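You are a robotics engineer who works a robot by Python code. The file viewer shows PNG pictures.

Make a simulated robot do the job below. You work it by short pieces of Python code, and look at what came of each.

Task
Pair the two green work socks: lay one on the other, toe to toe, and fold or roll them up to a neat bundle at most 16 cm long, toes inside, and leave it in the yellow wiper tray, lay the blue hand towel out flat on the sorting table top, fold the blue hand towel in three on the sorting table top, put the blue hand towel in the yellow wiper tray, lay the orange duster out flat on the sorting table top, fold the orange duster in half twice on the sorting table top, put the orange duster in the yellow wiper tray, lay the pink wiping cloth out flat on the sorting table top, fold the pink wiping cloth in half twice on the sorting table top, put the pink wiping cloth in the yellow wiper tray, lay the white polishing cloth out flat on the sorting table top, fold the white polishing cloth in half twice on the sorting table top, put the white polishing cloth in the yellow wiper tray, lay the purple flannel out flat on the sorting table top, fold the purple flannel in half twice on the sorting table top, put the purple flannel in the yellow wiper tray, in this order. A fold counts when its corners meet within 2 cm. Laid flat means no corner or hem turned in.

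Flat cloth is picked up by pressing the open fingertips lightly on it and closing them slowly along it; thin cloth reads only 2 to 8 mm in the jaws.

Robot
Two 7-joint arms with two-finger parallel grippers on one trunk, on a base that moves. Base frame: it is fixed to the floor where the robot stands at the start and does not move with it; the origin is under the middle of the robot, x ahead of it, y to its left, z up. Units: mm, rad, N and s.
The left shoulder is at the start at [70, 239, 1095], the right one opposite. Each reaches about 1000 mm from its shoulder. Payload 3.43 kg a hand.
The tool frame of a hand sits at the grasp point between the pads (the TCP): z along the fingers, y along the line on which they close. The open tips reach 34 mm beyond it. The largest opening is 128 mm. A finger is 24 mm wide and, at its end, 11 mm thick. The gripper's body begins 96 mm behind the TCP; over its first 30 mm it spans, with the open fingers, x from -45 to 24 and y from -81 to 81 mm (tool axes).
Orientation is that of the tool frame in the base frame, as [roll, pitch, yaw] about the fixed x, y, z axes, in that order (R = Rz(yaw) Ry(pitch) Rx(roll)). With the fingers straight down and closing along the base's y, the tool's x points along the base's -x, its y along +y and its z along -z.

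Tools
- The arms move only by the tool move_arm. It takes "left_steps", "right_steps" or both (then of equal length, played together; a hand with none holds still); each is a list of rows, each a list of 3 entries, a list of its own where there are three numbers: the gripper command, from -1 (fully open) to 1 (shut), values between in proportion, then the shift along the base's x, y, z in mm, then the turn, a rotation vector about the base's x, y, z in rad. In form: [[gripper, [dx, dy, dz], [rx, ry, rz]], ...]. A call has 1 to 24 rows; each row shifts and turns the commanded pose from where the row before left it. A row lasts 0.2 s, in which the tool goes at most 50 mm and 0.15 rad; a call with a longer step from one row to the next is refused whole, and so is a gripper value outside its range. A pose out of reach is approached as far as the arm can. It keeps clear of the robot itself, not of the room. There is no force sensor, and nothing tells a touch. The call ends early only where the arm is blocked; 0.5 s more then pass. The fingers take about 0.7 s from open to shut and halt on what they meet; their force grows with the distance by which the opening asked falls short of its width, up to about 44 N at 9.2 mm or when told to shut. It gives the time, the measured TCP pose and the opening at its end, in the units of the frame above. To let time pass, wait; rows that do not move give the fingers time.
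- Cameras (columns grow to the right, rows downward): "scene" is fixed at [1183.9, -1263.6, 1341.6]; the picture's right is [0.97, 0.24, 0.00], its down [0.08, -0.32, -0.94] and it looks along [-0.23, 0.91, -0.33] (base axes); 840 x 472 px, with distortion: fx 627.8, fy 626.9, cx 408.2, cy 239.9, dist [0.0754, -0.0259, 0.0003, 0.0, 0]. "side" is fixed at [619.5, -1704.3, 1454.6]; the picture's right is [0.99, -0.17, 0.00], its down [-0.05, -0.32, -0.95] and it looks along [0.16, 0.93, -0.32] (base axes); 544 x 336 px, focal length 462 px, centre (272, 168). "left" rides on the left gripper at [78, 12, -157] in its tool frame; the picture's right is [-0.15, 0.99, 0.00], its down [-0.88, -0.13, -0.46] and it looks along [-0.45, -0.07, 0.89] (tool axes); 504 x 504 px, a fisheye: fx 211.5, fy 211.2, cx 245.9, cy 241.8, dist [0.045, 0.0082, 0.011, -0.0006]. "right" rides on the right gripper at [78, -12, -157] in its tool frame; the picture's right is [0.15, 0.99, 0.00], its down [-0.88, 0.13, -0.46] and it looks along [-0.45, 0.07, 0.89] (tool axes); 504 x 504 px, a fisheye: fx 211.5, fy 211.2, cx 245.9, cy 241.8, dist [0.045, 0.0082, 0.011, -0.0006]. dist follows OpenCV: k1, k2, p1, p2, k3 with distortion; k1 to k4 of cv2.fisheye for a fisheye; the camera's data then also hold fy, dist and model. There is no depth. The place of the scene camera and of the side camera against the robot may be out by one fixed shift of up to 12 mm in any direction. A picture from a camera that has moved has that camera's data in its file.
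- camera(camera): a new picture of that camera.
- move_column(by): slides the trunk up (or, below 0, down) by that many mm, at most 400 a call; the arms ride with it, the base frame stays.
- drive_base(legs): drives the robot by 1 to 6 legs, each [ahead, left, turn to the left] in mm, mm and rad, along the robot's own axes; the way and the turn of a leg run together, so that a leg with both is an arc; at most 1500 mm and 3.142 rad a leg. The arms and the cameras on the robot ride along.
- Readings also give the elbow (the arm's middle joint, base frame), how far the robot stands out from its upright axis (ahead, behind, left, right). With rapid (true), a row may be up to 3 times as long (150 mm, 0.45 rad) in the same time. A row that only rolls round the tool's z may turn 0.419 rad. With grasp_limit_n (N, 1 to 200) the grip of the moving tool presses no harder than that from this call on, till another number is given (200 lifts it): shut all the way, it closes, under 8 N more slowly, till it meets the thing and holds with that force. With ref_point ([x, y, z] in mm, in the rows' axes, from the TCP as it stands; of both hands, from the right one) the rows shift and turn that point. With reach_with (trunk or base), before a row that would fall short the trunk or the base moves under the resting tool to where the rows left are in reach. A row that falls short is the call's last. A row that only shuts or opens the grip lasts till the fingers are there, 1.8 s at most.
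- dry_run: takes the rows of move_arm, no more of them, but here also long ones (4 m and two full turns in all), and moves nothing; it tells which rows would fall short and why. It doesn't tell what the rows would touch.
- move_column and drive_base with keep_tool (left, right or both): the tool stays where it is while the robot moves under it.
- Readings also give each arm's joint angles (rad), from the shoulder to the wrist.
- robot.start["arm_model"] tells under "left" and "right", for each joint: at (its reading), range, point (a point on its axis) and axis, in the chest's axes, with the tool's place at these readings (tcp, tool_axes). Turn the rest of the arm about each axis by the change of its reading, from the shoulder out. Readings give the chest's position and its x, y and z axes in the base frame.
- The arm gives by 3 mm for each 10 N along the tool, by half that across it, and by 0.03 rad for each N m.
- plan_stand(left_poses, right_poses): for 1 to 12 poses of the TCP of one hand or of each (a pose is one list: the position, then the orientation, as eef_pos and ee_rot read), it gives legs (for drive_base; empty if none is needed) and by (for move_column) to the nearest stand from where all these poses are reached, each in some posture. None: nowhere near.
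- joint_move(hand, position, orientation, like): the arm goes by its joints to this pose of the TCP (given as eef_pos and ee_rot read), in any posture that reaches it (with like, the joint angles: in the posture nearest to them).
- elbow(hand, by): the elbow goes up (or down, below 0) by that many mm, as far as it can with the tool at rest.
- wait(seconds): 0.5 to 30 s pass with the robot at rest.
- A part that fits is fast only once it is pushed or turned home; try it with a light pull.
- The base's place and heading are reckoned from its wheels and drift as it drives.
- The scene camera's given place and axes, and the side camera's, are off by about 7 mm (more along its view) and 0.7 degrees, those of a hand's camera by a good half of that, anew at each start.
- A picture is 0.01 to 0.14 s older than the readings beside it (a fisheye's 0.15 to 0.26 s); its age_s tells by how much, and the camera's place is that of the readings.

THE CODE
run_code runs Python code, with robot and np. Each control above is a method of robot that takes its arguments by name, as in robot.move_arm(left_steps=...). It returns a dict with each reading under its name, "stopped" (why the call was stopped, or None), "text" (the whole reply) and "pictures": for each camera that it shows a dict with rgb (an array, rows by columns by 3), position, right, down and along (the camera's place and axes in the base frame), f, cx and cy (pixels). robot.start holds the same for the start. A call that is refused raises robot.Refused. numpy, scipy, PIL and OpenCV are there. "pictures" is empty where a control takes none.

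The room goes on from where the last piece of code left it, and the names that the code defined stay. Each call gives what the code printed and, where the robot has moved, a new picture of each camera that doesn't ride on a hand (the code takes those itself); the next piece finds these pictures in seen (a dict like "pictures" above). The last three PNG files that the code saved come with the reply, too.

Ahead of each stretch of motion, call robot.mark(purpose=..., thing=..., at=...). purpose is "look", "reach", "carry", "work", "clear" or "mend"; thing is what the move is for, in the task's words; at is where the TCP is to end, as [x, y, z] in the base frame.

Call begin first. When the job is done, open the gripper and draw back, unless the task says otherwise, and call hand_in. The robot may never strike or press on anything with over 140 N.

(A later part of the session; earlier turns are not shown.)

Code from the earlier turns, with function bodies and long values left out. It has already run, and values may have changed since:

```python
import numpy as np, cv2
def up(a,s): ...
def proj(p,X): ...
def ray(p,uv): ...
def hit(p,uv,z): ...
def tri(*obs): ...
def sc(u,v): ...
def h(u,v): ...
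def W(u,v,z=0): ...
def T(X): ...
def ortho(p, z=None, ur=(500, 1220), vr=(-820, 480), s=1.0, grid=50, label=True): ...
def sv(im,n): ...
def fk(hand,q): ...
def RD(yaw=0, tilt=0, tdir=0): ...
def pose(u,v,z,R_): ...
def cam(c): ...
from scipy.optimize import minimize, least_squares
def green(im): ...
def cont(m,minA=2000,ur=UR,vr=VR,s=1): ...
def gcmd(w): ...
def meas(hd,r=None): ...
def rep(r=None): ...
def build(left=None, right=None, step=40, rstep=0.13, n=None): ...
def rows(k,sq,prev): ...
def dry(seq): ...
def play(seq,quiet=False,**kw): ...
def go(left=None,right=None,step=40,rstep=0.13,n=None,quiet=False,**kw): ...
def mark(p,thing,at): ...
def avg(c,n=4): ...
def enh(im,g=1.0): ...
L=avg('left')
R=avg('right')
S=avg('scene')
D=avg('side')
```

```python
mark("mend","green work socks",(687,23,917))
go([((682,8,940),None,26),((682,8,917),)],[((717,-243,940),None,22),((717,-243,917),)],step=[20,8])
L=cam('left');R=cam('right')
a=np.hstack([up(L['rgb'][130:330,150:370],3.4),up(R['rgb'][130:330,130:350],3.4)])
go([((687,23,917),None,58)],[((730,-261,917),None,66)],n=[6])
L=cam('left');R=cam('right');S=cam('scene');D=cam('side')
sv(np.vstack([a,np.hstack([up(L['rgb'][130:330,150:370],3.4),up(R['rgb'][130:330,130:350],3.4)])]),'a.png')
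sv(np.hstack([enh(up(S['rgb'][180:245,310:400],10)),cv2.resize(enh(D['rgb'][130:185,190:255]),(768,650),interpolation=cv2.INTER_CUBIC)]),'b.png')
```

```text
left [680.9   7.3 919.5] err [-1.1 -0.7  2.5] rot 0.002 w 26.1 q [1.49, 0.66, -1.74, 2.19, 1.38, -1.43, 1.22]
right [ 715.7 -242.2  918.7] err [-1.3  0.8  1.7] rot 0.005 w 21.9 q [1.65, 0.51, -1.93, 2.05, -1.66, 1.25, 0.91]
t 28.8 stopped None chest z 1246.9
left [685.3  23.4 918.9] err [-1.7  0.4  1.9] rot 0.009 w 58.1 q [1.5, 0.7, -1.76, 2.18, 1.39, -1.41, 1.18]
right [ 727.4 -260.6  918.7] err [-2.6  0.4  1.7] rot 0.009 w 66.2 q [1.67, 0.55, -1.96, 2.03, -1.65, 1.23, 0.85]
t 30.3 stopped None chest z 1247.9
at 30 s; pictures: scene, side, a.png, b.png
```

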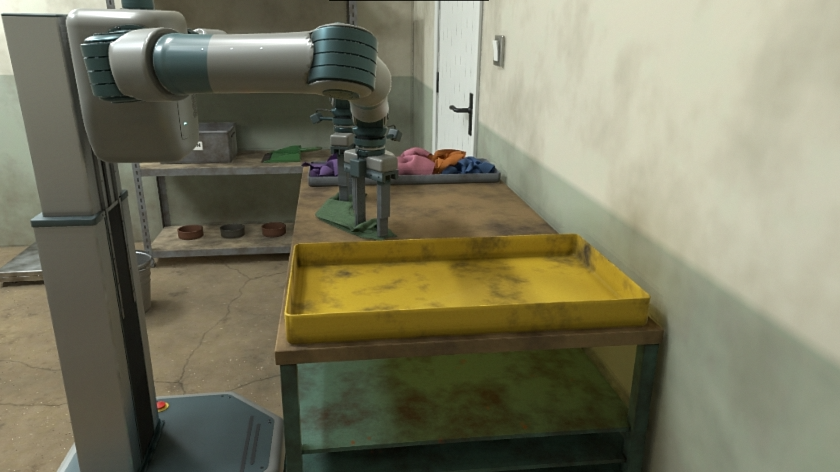

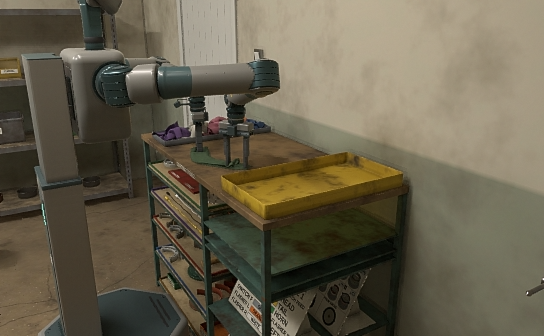

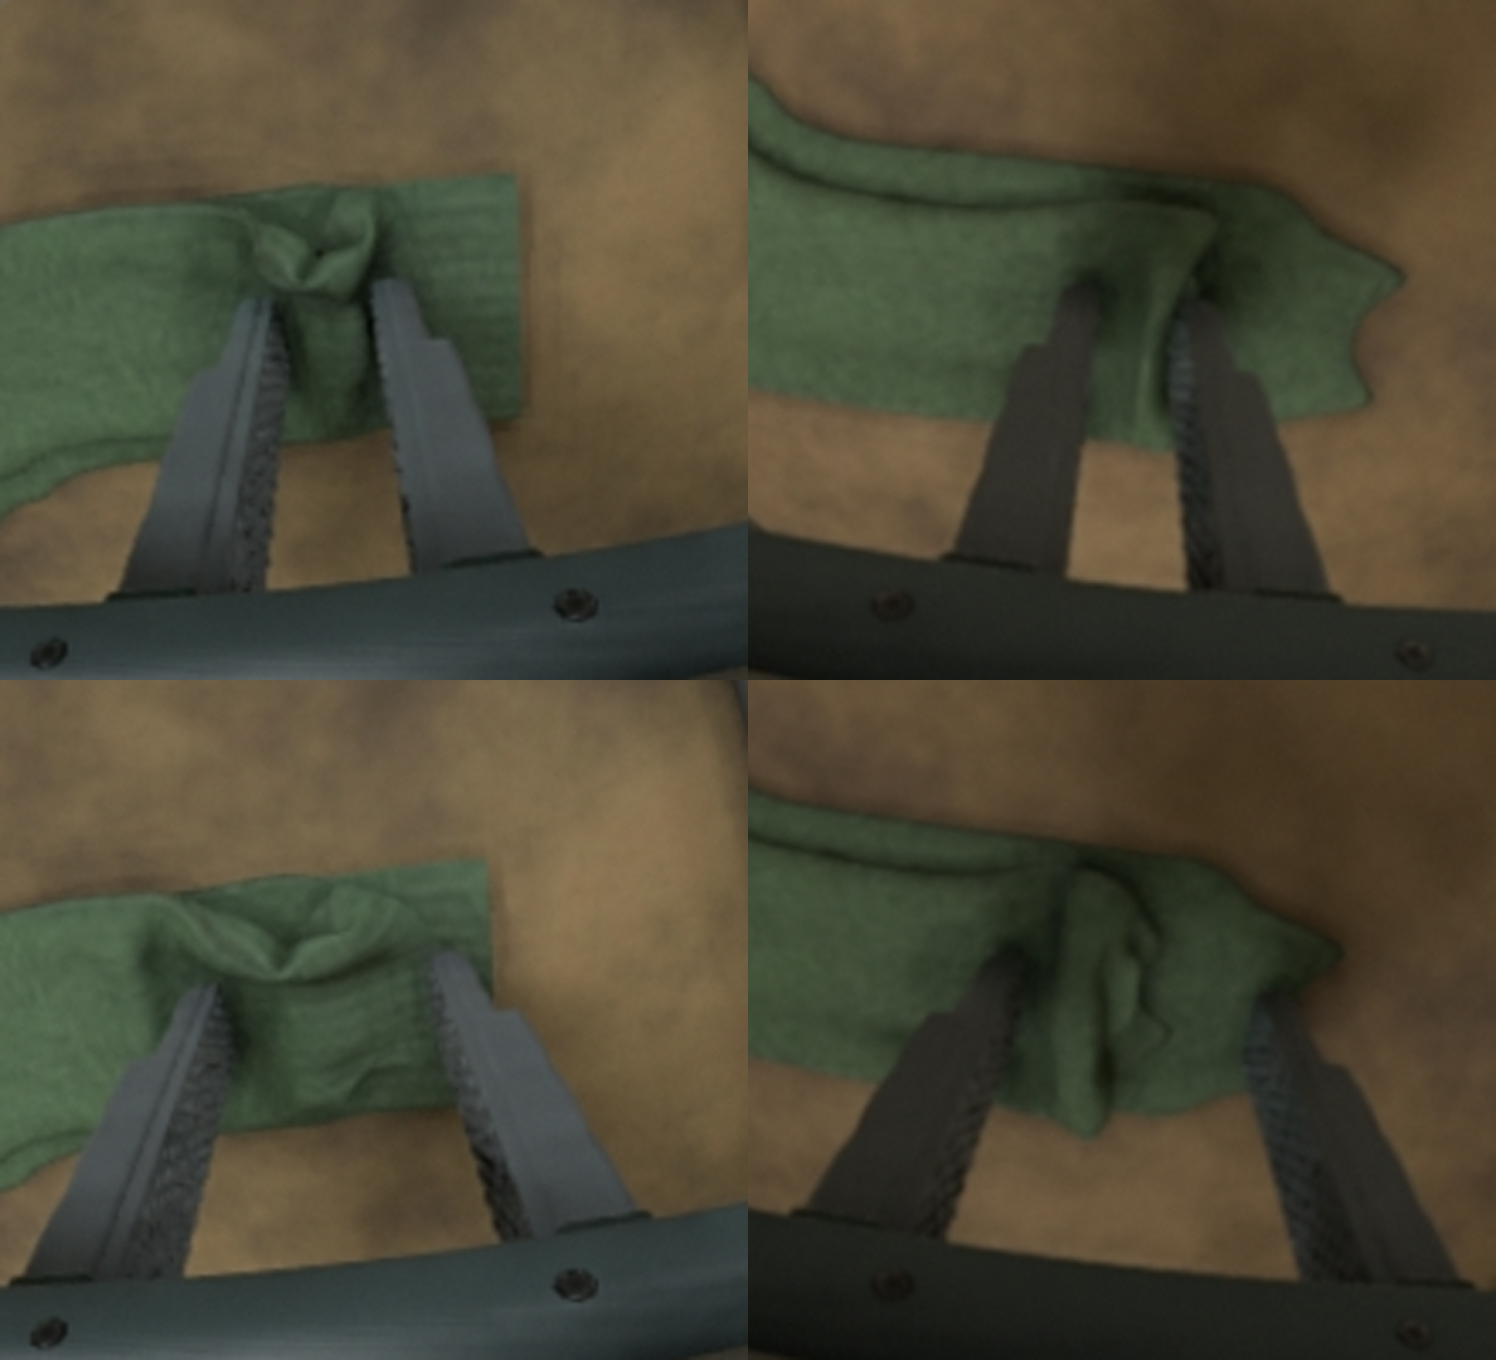

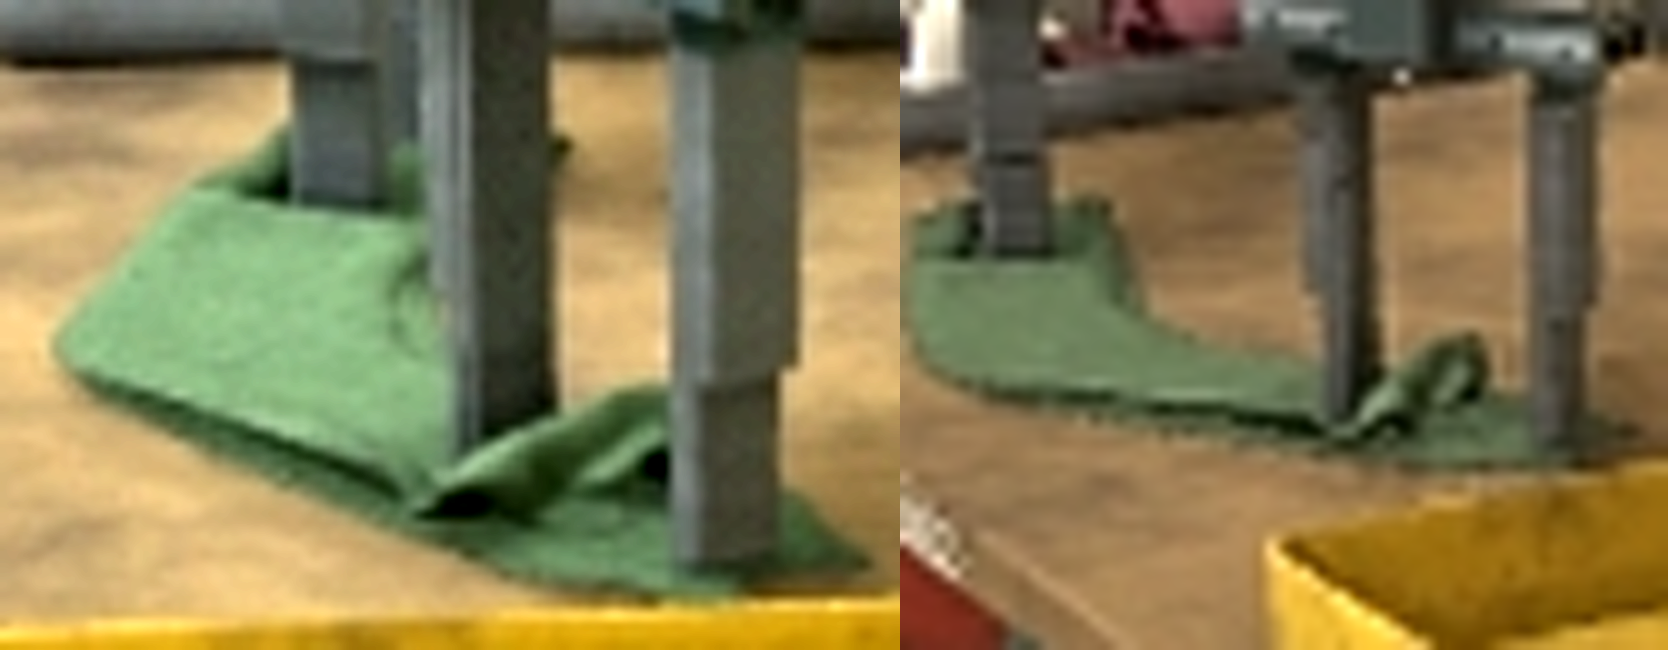

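```python
L=avg('left');R=avg('right')
def tips(hd,p,z=None):
    P_,R_,w=meas(hd); X=W(*P_); out=[]
    for sg in(-1,1):
        out.append(np.array([X+R_.apply([a,sg*(w/2+b),34]) for a,b in((12,0),(12,11),(-12,11),(-12,0))]))
    return out
def drawtips(im,hd,ur,vr,s):
    for q in tips(hd,None):
        t=np.array([T(x) for x in q]); pts=np.stack([(vr[1]-t[:,1])*s,(ur[1]-t[:,0])*s],1).round().astype(np.int32)
        cv2.polylines(im,[pts],True,(255,0,0),1)
    return im
a=drawtips(enh(ortho(L,885,(630,770),(-50,90),5,grid=20)),'left',(630,770),(-50,90),5)
b=drawtips(enh(ortho(R,885,(660,800),(-330,-190),5,grid=20)),'right',(660,800),(-330,-190),5)
sv(np.hstack([a,b]),'a.png')
sv(enh(up(R['rgb'][170:280,190:320],9)),'b.png')
```

```text
at 30 s; pictures: a.png, b.png
```

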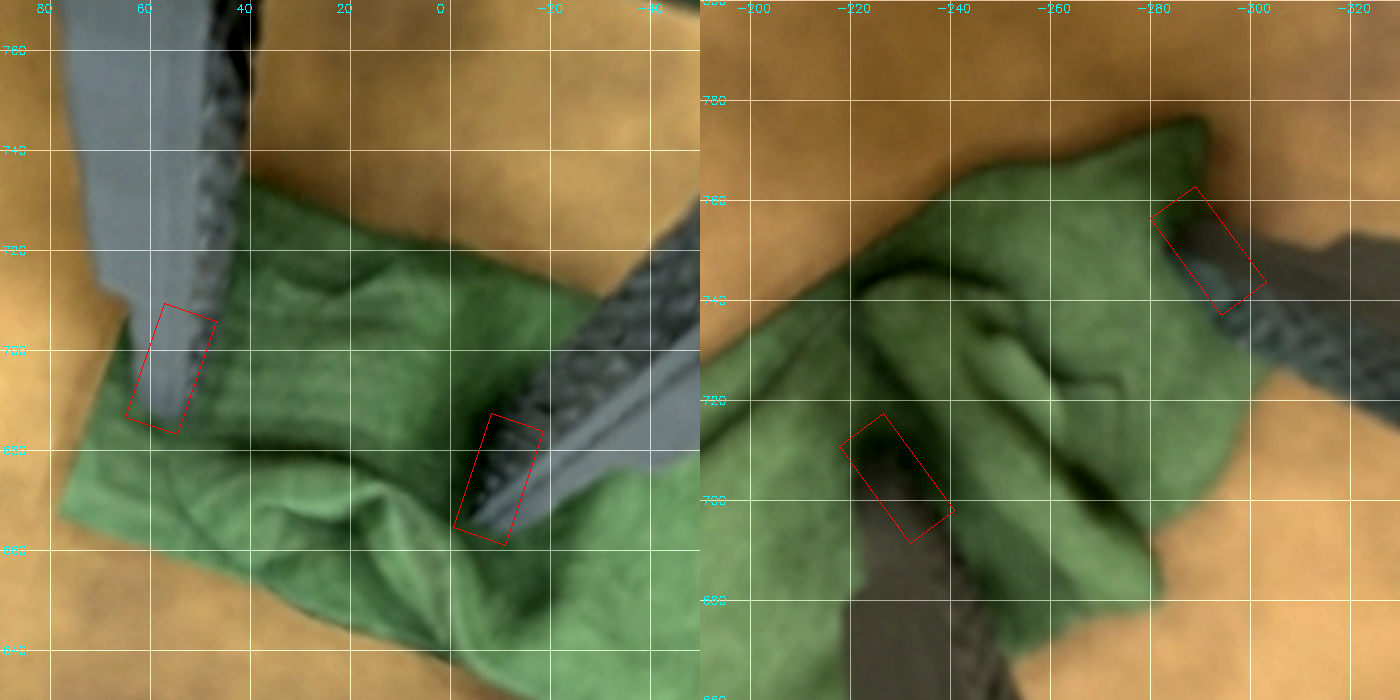

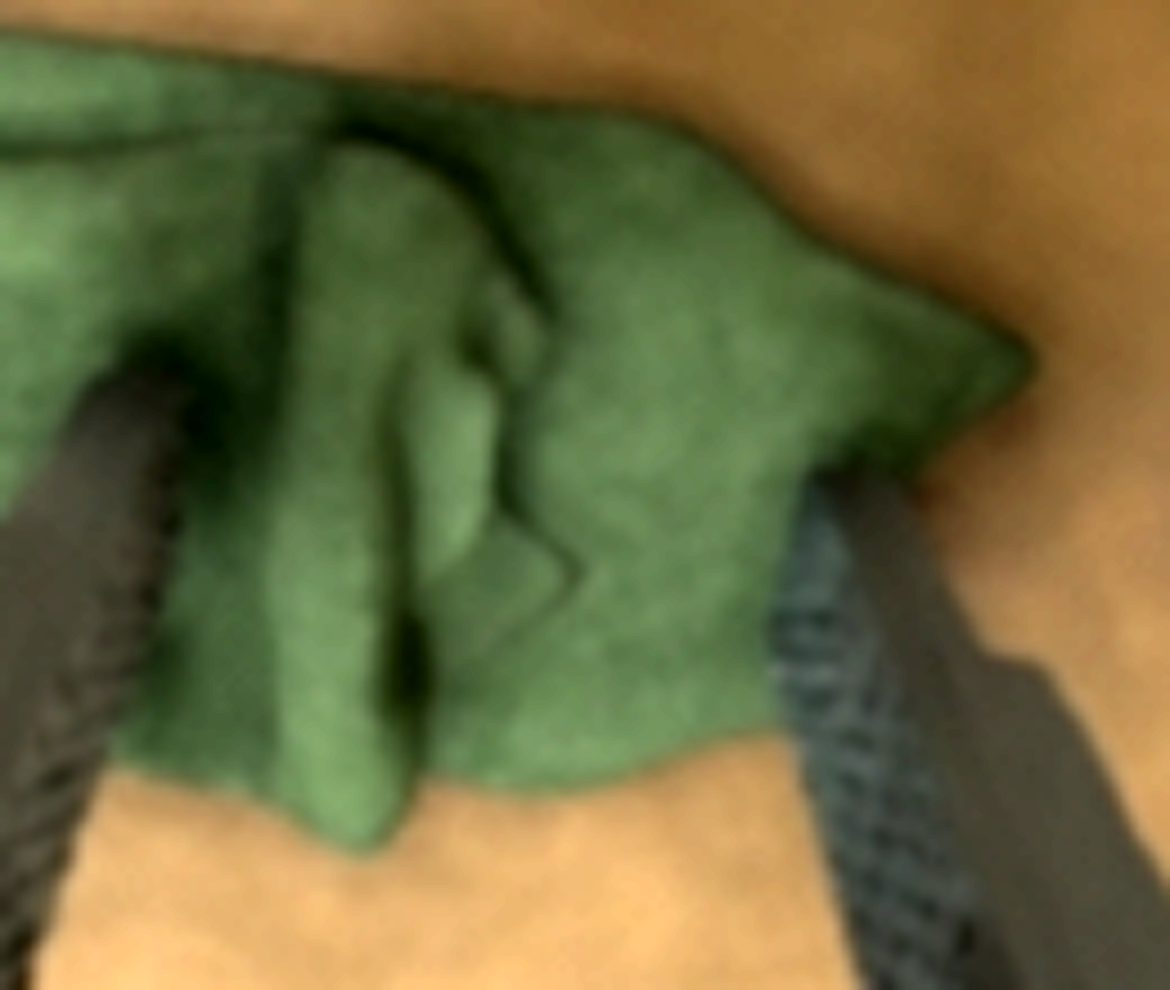

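```python
mark("mend","green work socks",(726,-272,916))
go(right=[((730,-261,943),),((713,-254,943),None,24),((713,-254,915.5),)],step=[20,20,8])
R=cam('right'); a=enh(up(R['rgb'][170:280,190:320],6))
go(right=[((726,-272,915.5),None,66)],n=[8])
R=cam('right');S=cam('scene');D=cam('side')
sv(np.hstack([a,enh(up(R['rgb'][170:280,190:320],6))]),'a.png')
sv(np.hstack([enh(up(S['rgb'][180:245,310:400],10)),cv2.resize(enh(D['rgb'][130:185,190:255]),(768,650),interpolation=cv2.INTER_CUBIC)]),'b.png')
```

```text
left [685.1  24.  918.8] err [-1.9  1.   1.8] rot 0.009 w 57.8 q [1.5, 0.7, -1.76, 2.18, 1.39, -1.41, 1.18]
right [ 710.3 -254.   918.5] err [-2.7 -0.   3. ] rot 0.006 w 24.2 q [1.66, 0.54, -1.95, 2.08, -1.67, 1.24, 0.91]
t 32.1 stopped None chest z 1248.0
left [685.   24.1 918.8] err [-2.   1.1  1.8] rot 0.009 w 57.8 q [1.5, 0.7, -1.76, 2.18, 1.39, -1.41, 1.18]
right [ 722.8 -270.   916.7] err [-3.2  2.   1.2] rot 0.011 w 66.1 q [1.66, 0.58, -1.95, 2.05, -1.66, 1.23, 0.84]
t 34.0 stopped None chest z 1247.9
at 34 s; pictures: scene, side, a.png, b.png
```

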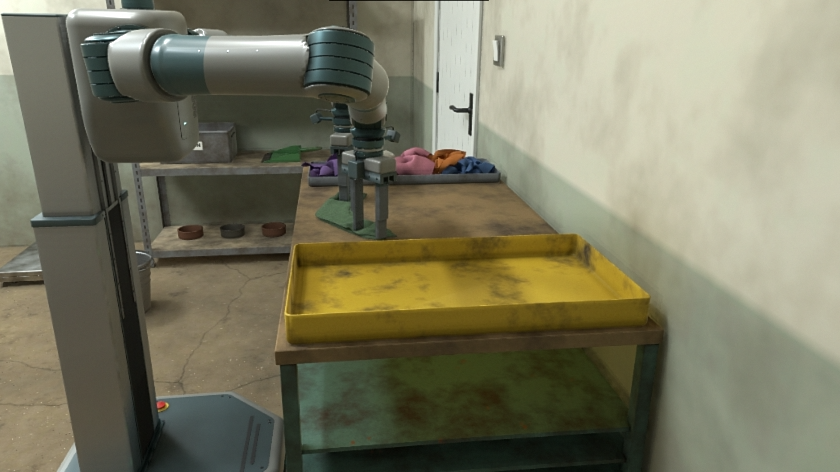

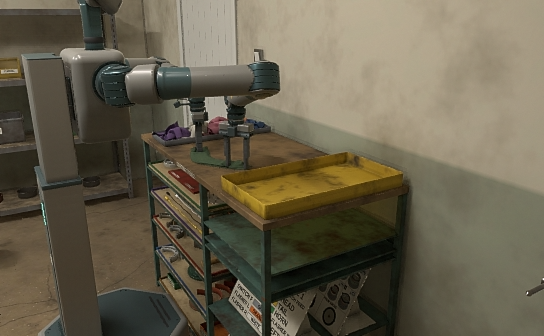

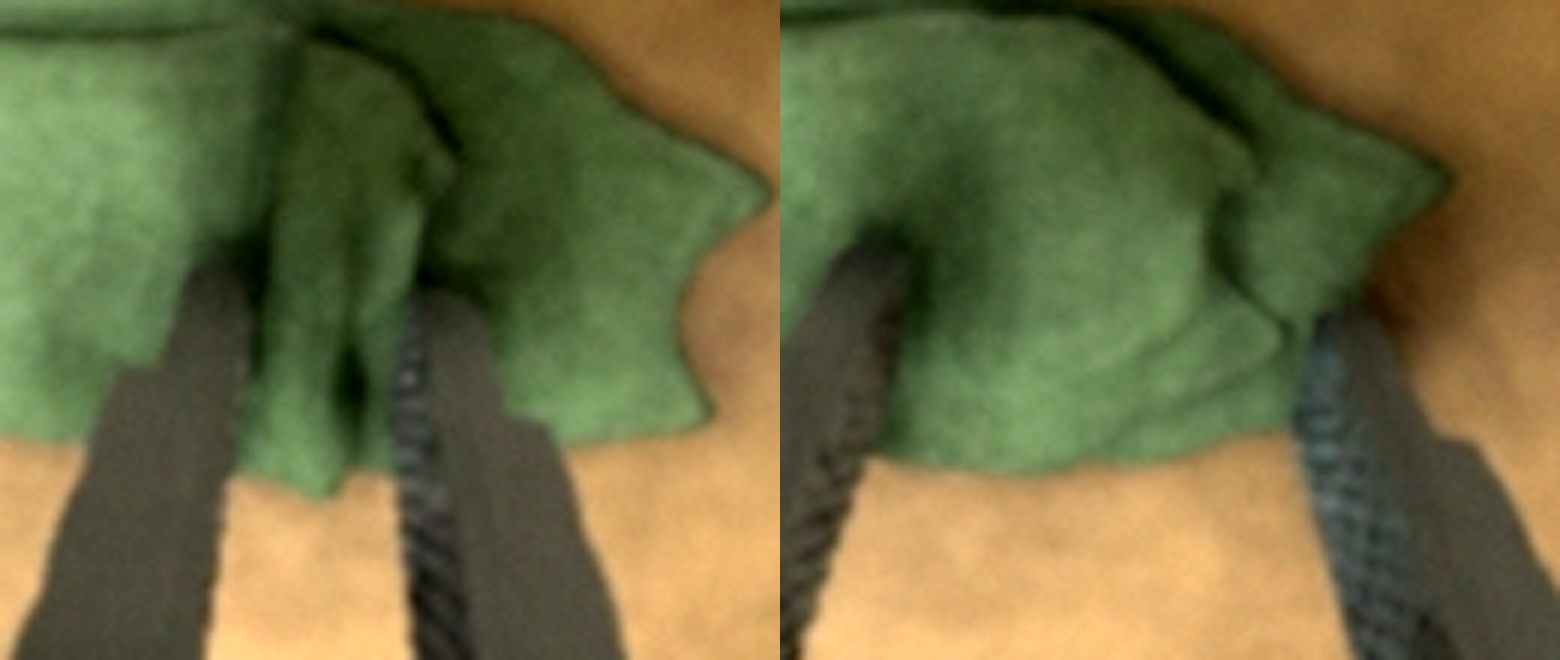

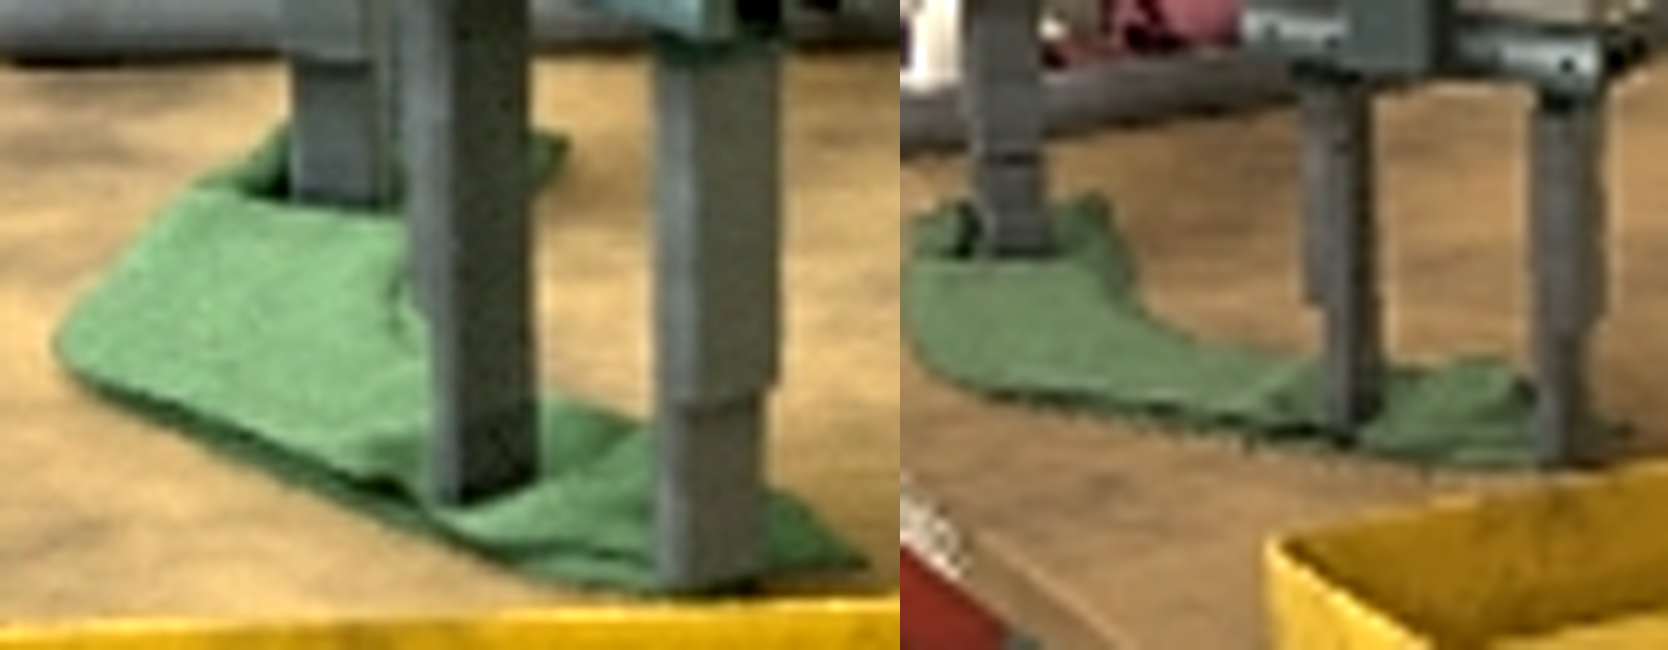

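```python
poly=np.array([(734,46),(692,-90),(696,-143),(771,-248),(780,-288),(760,-292),(750,-311),(709,-292),(630,-187),(603,-142),(599,-115),(606,-89),(671,67)],float)
m=np.zeros((400,500),np.uint8); cv2.fillPoly(m,[np.stack([poly[:,1]+350,poly[:,0]-550],1).astype(np.int32)],1)
yy,xx=np.nonzero(m); pts=np.stack([yy+550.,xx-350.],1)[::7]
from scipy.spatial import ConvexHull
from scipy.spatial.distance import pdist
def foldp(p,c,n,loss):
    s=(p-c)@n; return p-np.where(s>0,np.maximum(2*s-loss,0),0)[:,None]*n*1.0
def bundle(x,p=pts):
    n1=np.array([np.sin(x[1]),-np.cos(x[1])]); n2=np.array([np.sin(x[3]),np.cos(x[3])])
    q=foldp(p,np.array([680,x[0]]),n1,10); q2=foldp(q,np.array([665,x[2]]),n2,22); return q,q2,n2
def cost(x):
    q,q2,n2=bundle(x); t,_,_=bundle(x,poly[[4,6]])
    over=np.maximum(((t-np.array([665,x[2]]))@n2).max()+5,0)
    return pdist(q2[ConvexHull(q2).vertices]).max()+2*over
best=min((minimize(cost,[v1,a1,v2,a2],method='Nelder-Mead',options=dict(initial_simplex=np.array([v1,a1,v2,a2])+np.vstack([np.zeros(4),np.diag([8,.1,8,.1])]))) for v1,a1,v2,a2 in[(-180,.35,-60,.15),(-175,.45,-55,.0),(-185,.3,-70,.3)]),key=lambda r:r.fun)
x=best.x; print(x,best.fun)
q,q2,_=bundle(x); print(cv2.minAreaRect(q2.astype(np.float32)))
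print(bundle(x,poly[[0,12,4,6]])[1].round())
im=np.full((600,900,3),255,np.uint8)
for P_,col in((pts,(220,220,220)),(q2[pts[:,1]>x[2]],(0,0,255)),(q2[pts[:,1]<x[0]],(255,0,0))):
    for p_ in P_: cv2.circle(im,(int((100-p_[1])*2),int((850-p_[0])*2)),1,col,-1)
sv(im,'a.png')
```

```text
[-178.90847422    0.71178814  -81.503443      0.25593936] 154.80633061990704
((643.5719604492188, -132.22122192382812), (129.02366638183594, 152.64157104492188), 17.433347702026367)
[[ 668. -205.]
 [ 603. -193.]
 [ 593.  -72.]
 [ 566.  -98.]]
at 34 s; pictures: a.png
```

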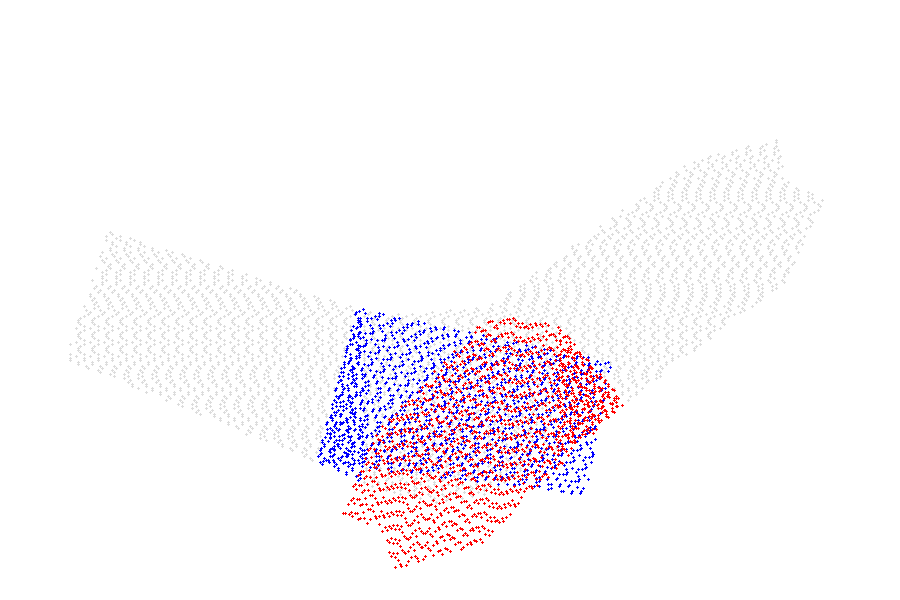

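```python
def cost(x):
    q,q2,n2=bundle(x); t,_,_=bundle(x,poly[[4,6]])
    over=np.maximum(((t-np.array([665,x[2]]))@n2).max()+8,0)
    ins=sum(max(0,10-cv2.pointPolygonTest(poly.astype(np.float32),(float(a),float(b)),True)) for a,b in t)
    return pdist(q2[ConvexHull(q2).vertices]).max()+2*over+2*ins
best=min((minimize(cost,[v1,a1,v2,a2],method='Nelder-Mead',options=dict(initial_simplex=np.array([v1,a1,v2,a2])+np.vstack([np.zeros(4),np.diag([8,.1,8,.1])]))) for v1,a1,v2,a2 in[(-180,.35,-60,.15),(-175,.45,-55,.0),(-185,.3,-70,.3)]),key=lambda r:r.fun)
x=best.x; print(x,best.fun)
q,q2,_=bundle(x); print(cv2.minAreaRect(q2.astype(np.float32)))
print(bundle(x,poly[[0,12,4,6]])[1].round())
im=np.full((600,900,3),255,np.uint8)
for P_,col in((pts,(220,220,220)),(q2[pts[:,1]>x[2]],(0,0,255)),(q2[pts[:,1]<x[0]],(255,0,0))):
    for p_ in P_: cv2.circle(im,(int((100-p_[1])*2),int((850-p_[0])*2)),1,col,-1)
sv(im,'a.png')
```

```text
[-1.98842971e+02  5.57406440e-01 -7.08830033e+01  3.82914556e-02] 163.45104908606456
((659.522216796875, -134.20021057128906), (113.66216278076172, 163.40365600585938), 12.966095924377441)
[[ 726. -171.]
 [ 661. -187.]
 [ 649.  -78.]
 [ 615.  -95.]]
at 34 s; pictures: a.png
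```

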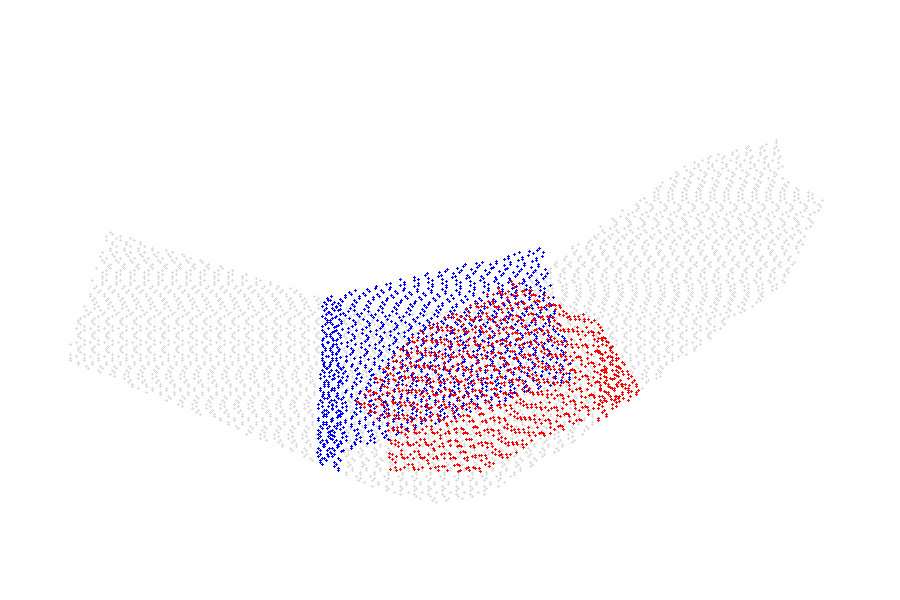

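```python
mark("reach","green work socks",(743,-276,914))
go([((688,26,950),),((705,55,960),),((712,80,960),)],[((727,-272,936),),((743,-276,934),None,56),((743,-276,914),)],step=[20,20,9])
R=cam('right'); a=enh(up(R['rgb'][160:280,185:325],5.5))
go(right=[((727,-254,914),None,0)],n=[8])
R=cam('right');S=cam('scene');D=cam('side');L=cam('left')
sv(np.hstack([a,enh(up(R['rgb'][160:280,185:325],5.5))]),'a.png')
sv(np.hstack([enh(up(S['rgb'][180:245,310:400],10)),cv2.resize(enh(D['rgb'][130:185,190:255]),(768,650),interpolation=cv2.INTER_CUBIC)]),'b.png')
sv(enh(ortho(L,888,(560,800),(-320,110),3,grid=20)),'c.png')
```

```text
left [709.3  79.1 961.8] err [-2.7 -0.9  1.8] rot 0.007 w 57.8 q [1.56, 0.83, -1.71, 2.15, 1.49, -1.45, 1.0]
right [ 739.5 -275.6  917.5] err [-3.5  0.4  3.5] rot 0.009 w 55.8 q [1.66, 0.58, -1.96, 2.0, -1.64, 1.23, 0.78]
t 35.8 stopped None chest z 1249.7
left [709.5  79.2 961.6] err [-2.5 -0.8  1.6] rot 0.007 w 57.8 q [1.56, 0.83, -1.71, 2.15, 1.49, -1.45, 1.0]
right [ 724.8 -252.4  918.5] err [-2.2  1.6  4.5] rot 0.004 w 4.6 q [1.65, 0.53, -1.95, 2.03, -1.67, 1.24, 0.87]
t 37.7 stopped None chest z 1249.6
at 38 s; pictures: scene, side, a.png, b.png, c.png
```

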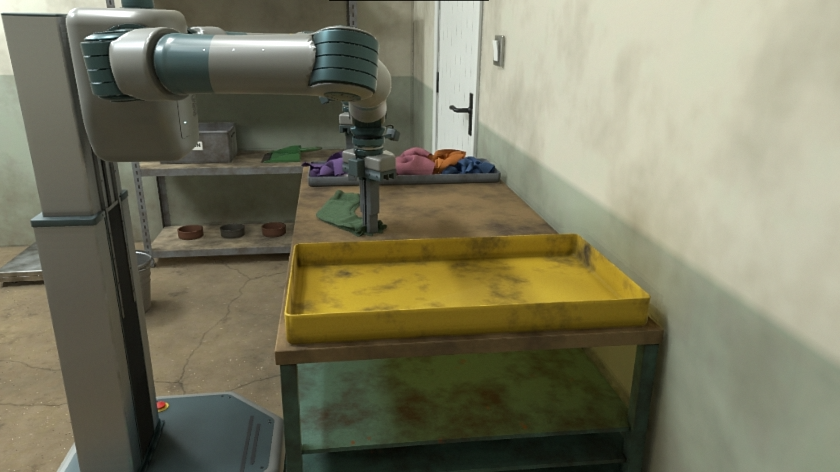

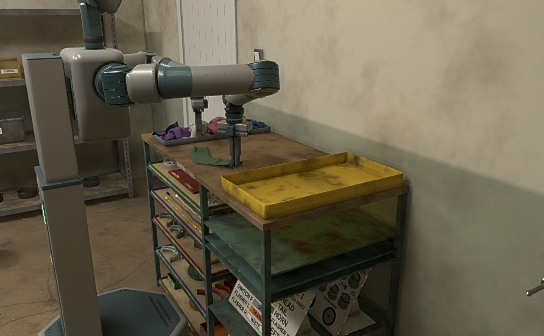

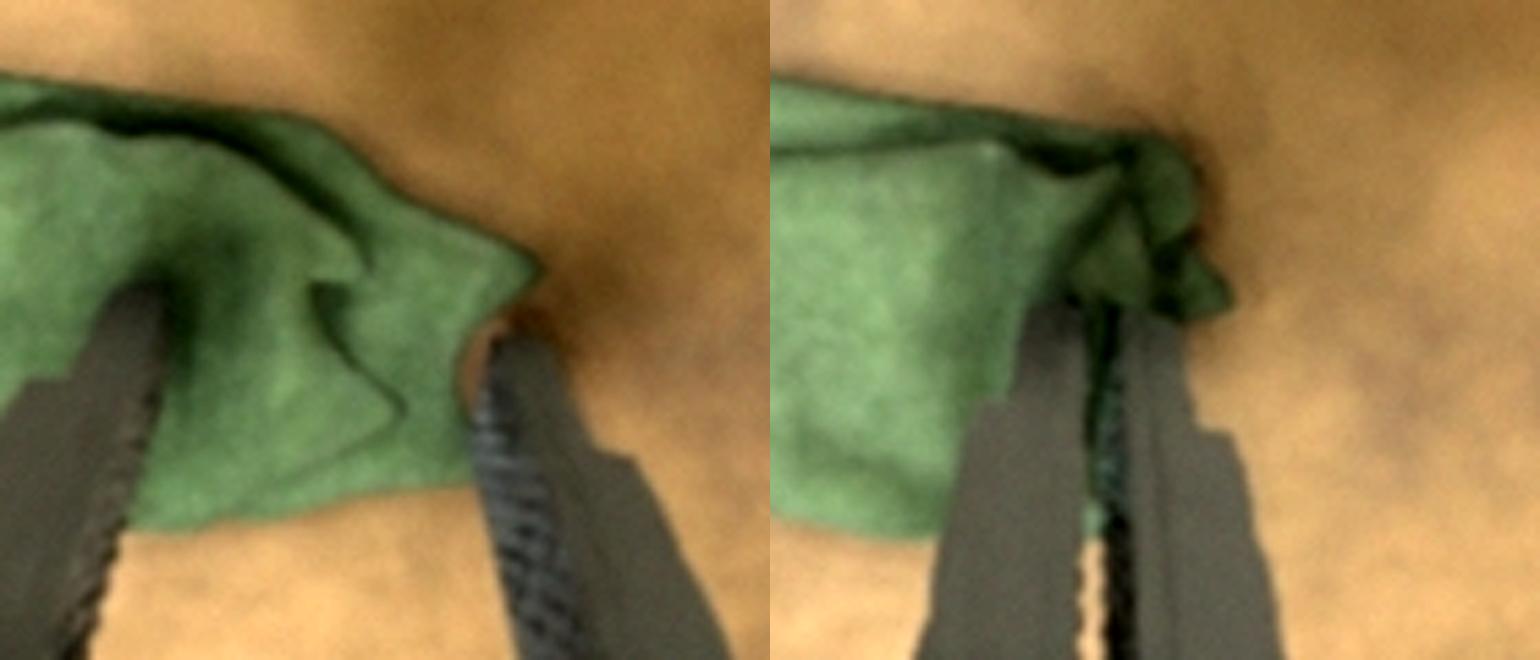

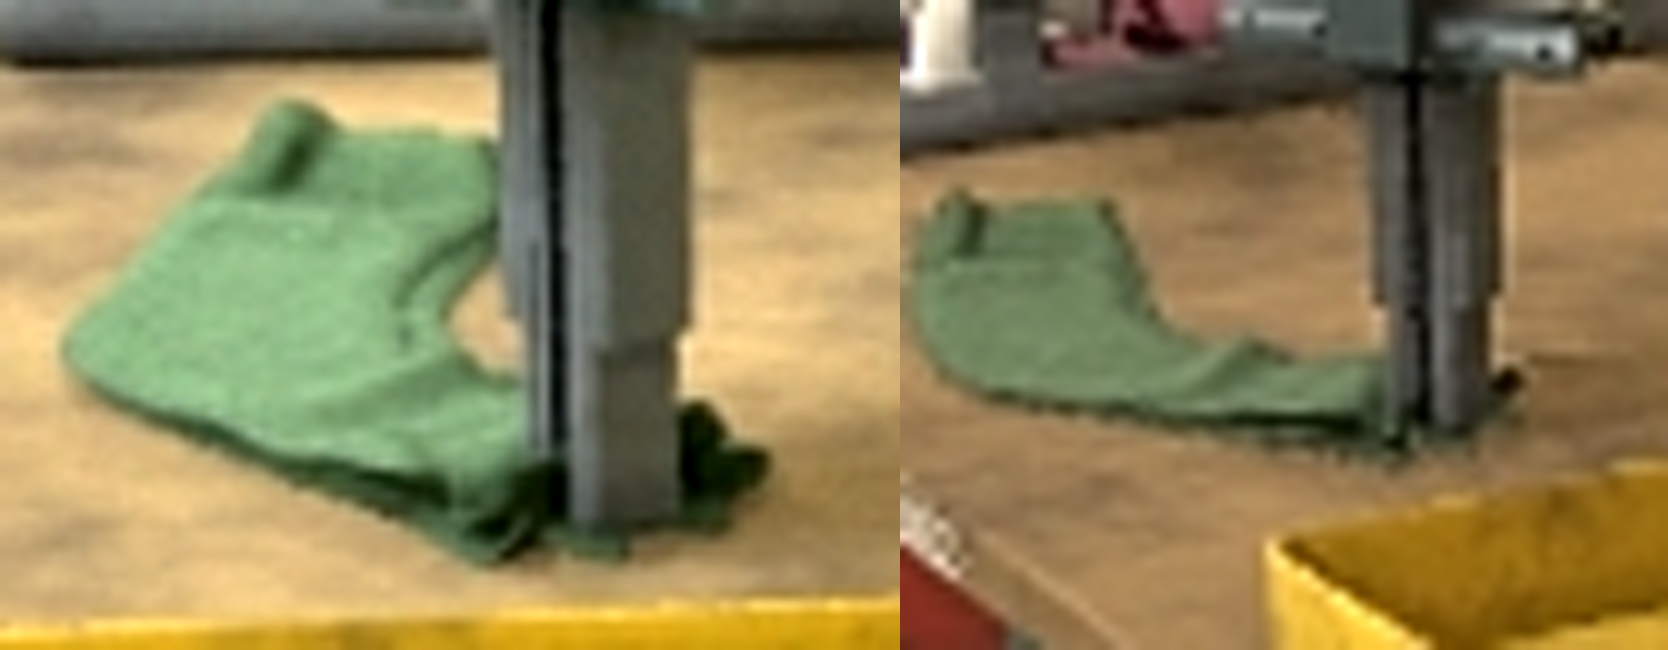

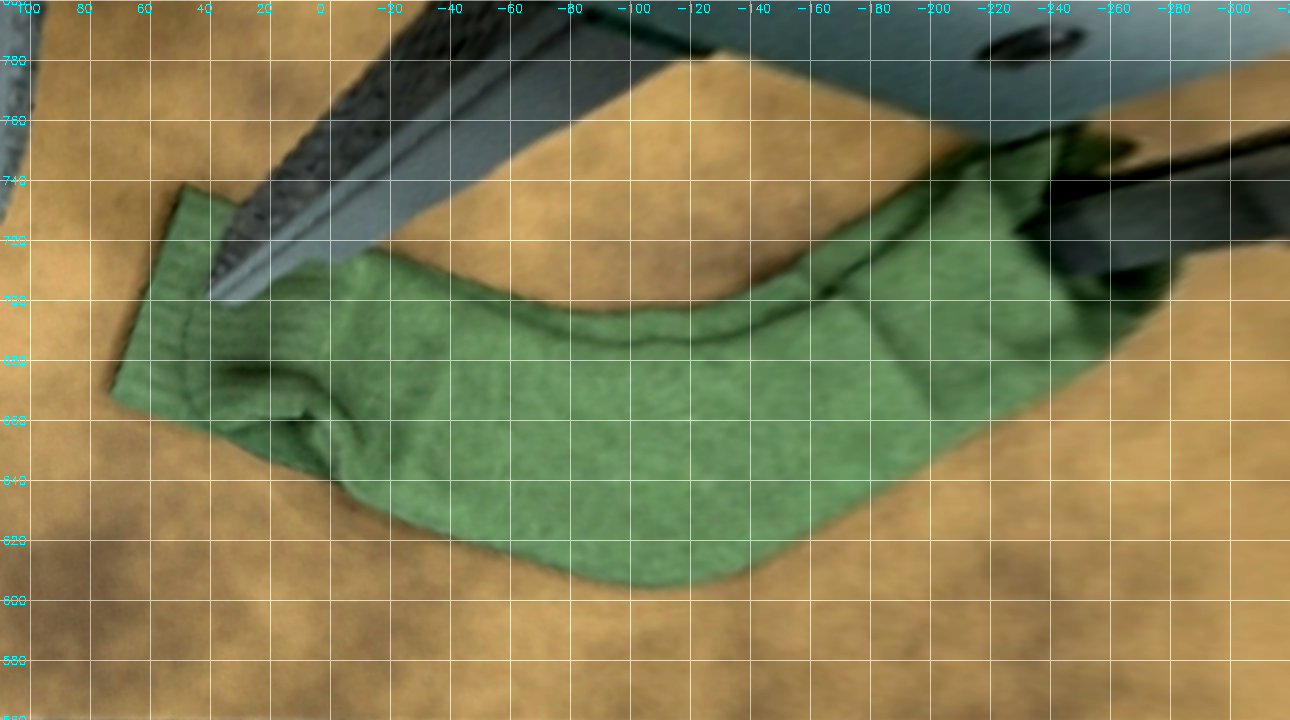

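```python
mark("work","green work socks",(662,-108,934))
go(right=[((720,-245,945),),((706,-218,972),RD(0.58-np.pi)),((688,-178,982),RD(0.5-np.pi)),((672,-135,968),RD(0.42-np.pi)),((662,-108,938),RD(0.38-np.pi))],step=17)
R=cam('right');S=cam('scene');D=cam('side');L=cam('left')
def sd(S,D): return np.hstack([enh(up(S['rgb'][180:245,310:400],10)),cv2.resize(enh(D['rgb'][130:185,190:255]),(768,650),interpolation=cv2.INTER_CUBIC)])
sv(sd(S,D),'b.png')
sv(np.hstack([enh(ortho(L,890,(560,800),(-260,110),2.2,grid=20)),enh(ortho(R,890,(560,800),(-260,110),2.2,grid=20))]),'c.png')
```

```text
left [710.7  80.9 959.2] err [-1.3  0.9 -0.8] rot 0.007 w 57.8 q [1.56, 0.83, -1.71, 2.15, 1.48, -1.45, 1.0]
right [ 659.8 -106.8  938.4] err [-2.2  1.2  0.4] rot 0.003 w 4.6 q [1.66, 0.19, -1.88, 2.03, -1.63, 1.27, 1.46]
t 41.2 stopped None chest z 1252.0
at 41 s; pictures: scene, side, b.png, c.png
```

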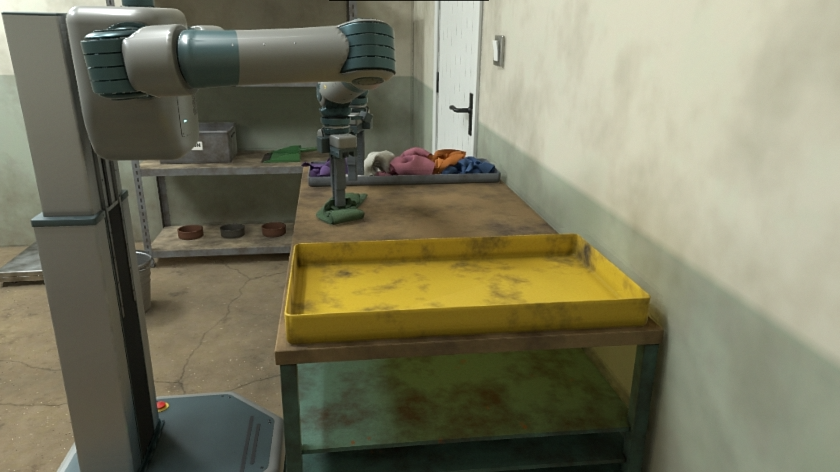

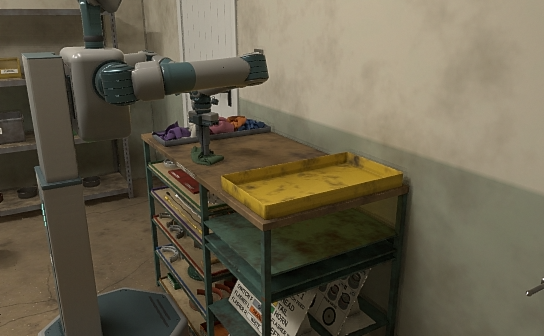

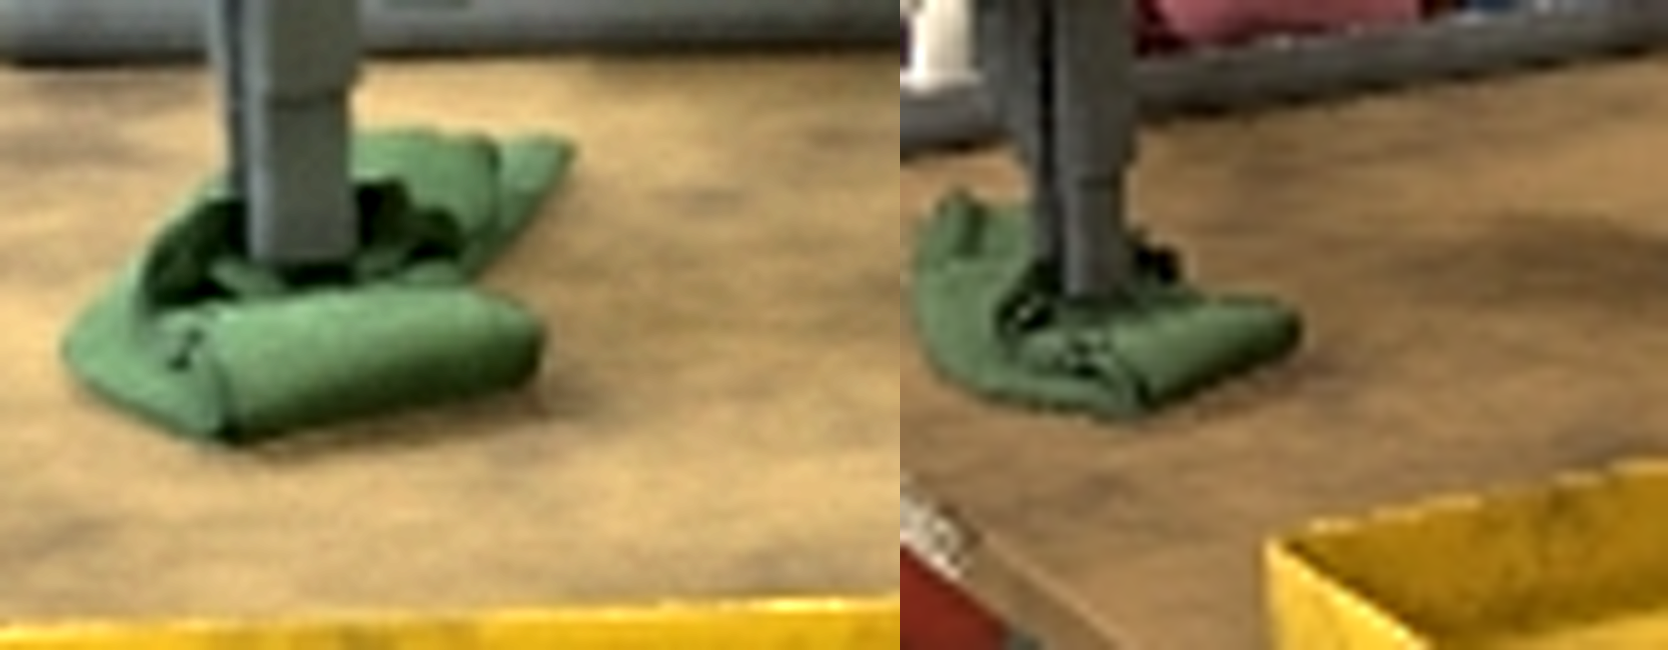

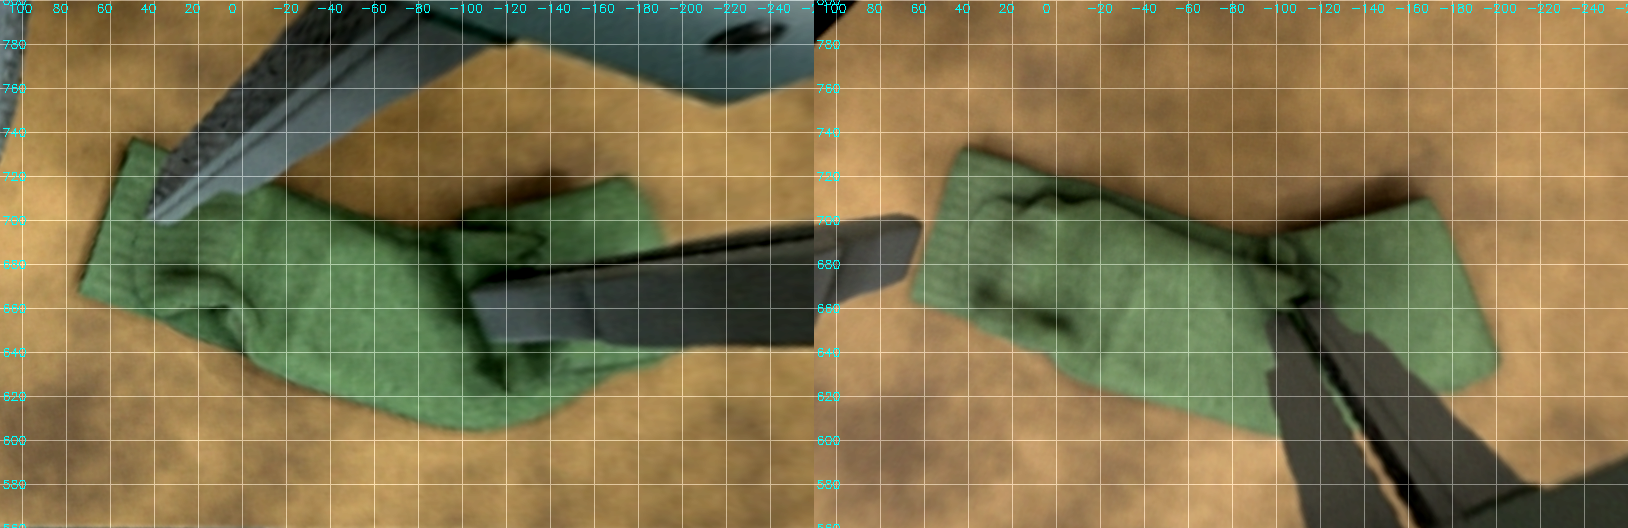

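```python
mark("clear","green work socks",(690,-200,985))
go(right=[((661,-106,928),),((661,-106,930),None,26),((661,-104,975),)],step=15,n=[1,2,0],quiet=True)
mark("reach","green work socks",(695,42,914))
go([((696,44,935),None,45),((695,42,913.5),)],[((680,-190,985),),((685,-230,990),)],step=[25,10])
R=cam('right');S=cam('scene');D=cam('side');L=cam('left')
sv(enh(up(L['rgb'][160:280,185:325],5.5)),'a.png')
sv(sd(S,D),'b.png')
sv(np.hstack([enh(ortho(L,895,(560,800),(-260,110),2.2,grid=20)),enh(ortho(R,895,(560,800),(-260,110),2.2,grid=20))]),'c.png')
```

```text
left [693.7  41.3 918. ] err [-1.3 -0.7  4.5] rot 0.010 w 44.9 q [1.47, 0.75, -1.74, 2.17, 1.38, -1.41, 1.11]
right [ 681.7 -228.9  991.9] err [-3.3  1.1  1.9] rot 0.005 w 26.0 q [1.74, 0.51, -1.84, 2.17, -1.56, 1.33, 1.26]
t 45.3 stopped None chest z 1251.3
at 45 s; pictures: scene, side, a.png, b.png, c.png
```

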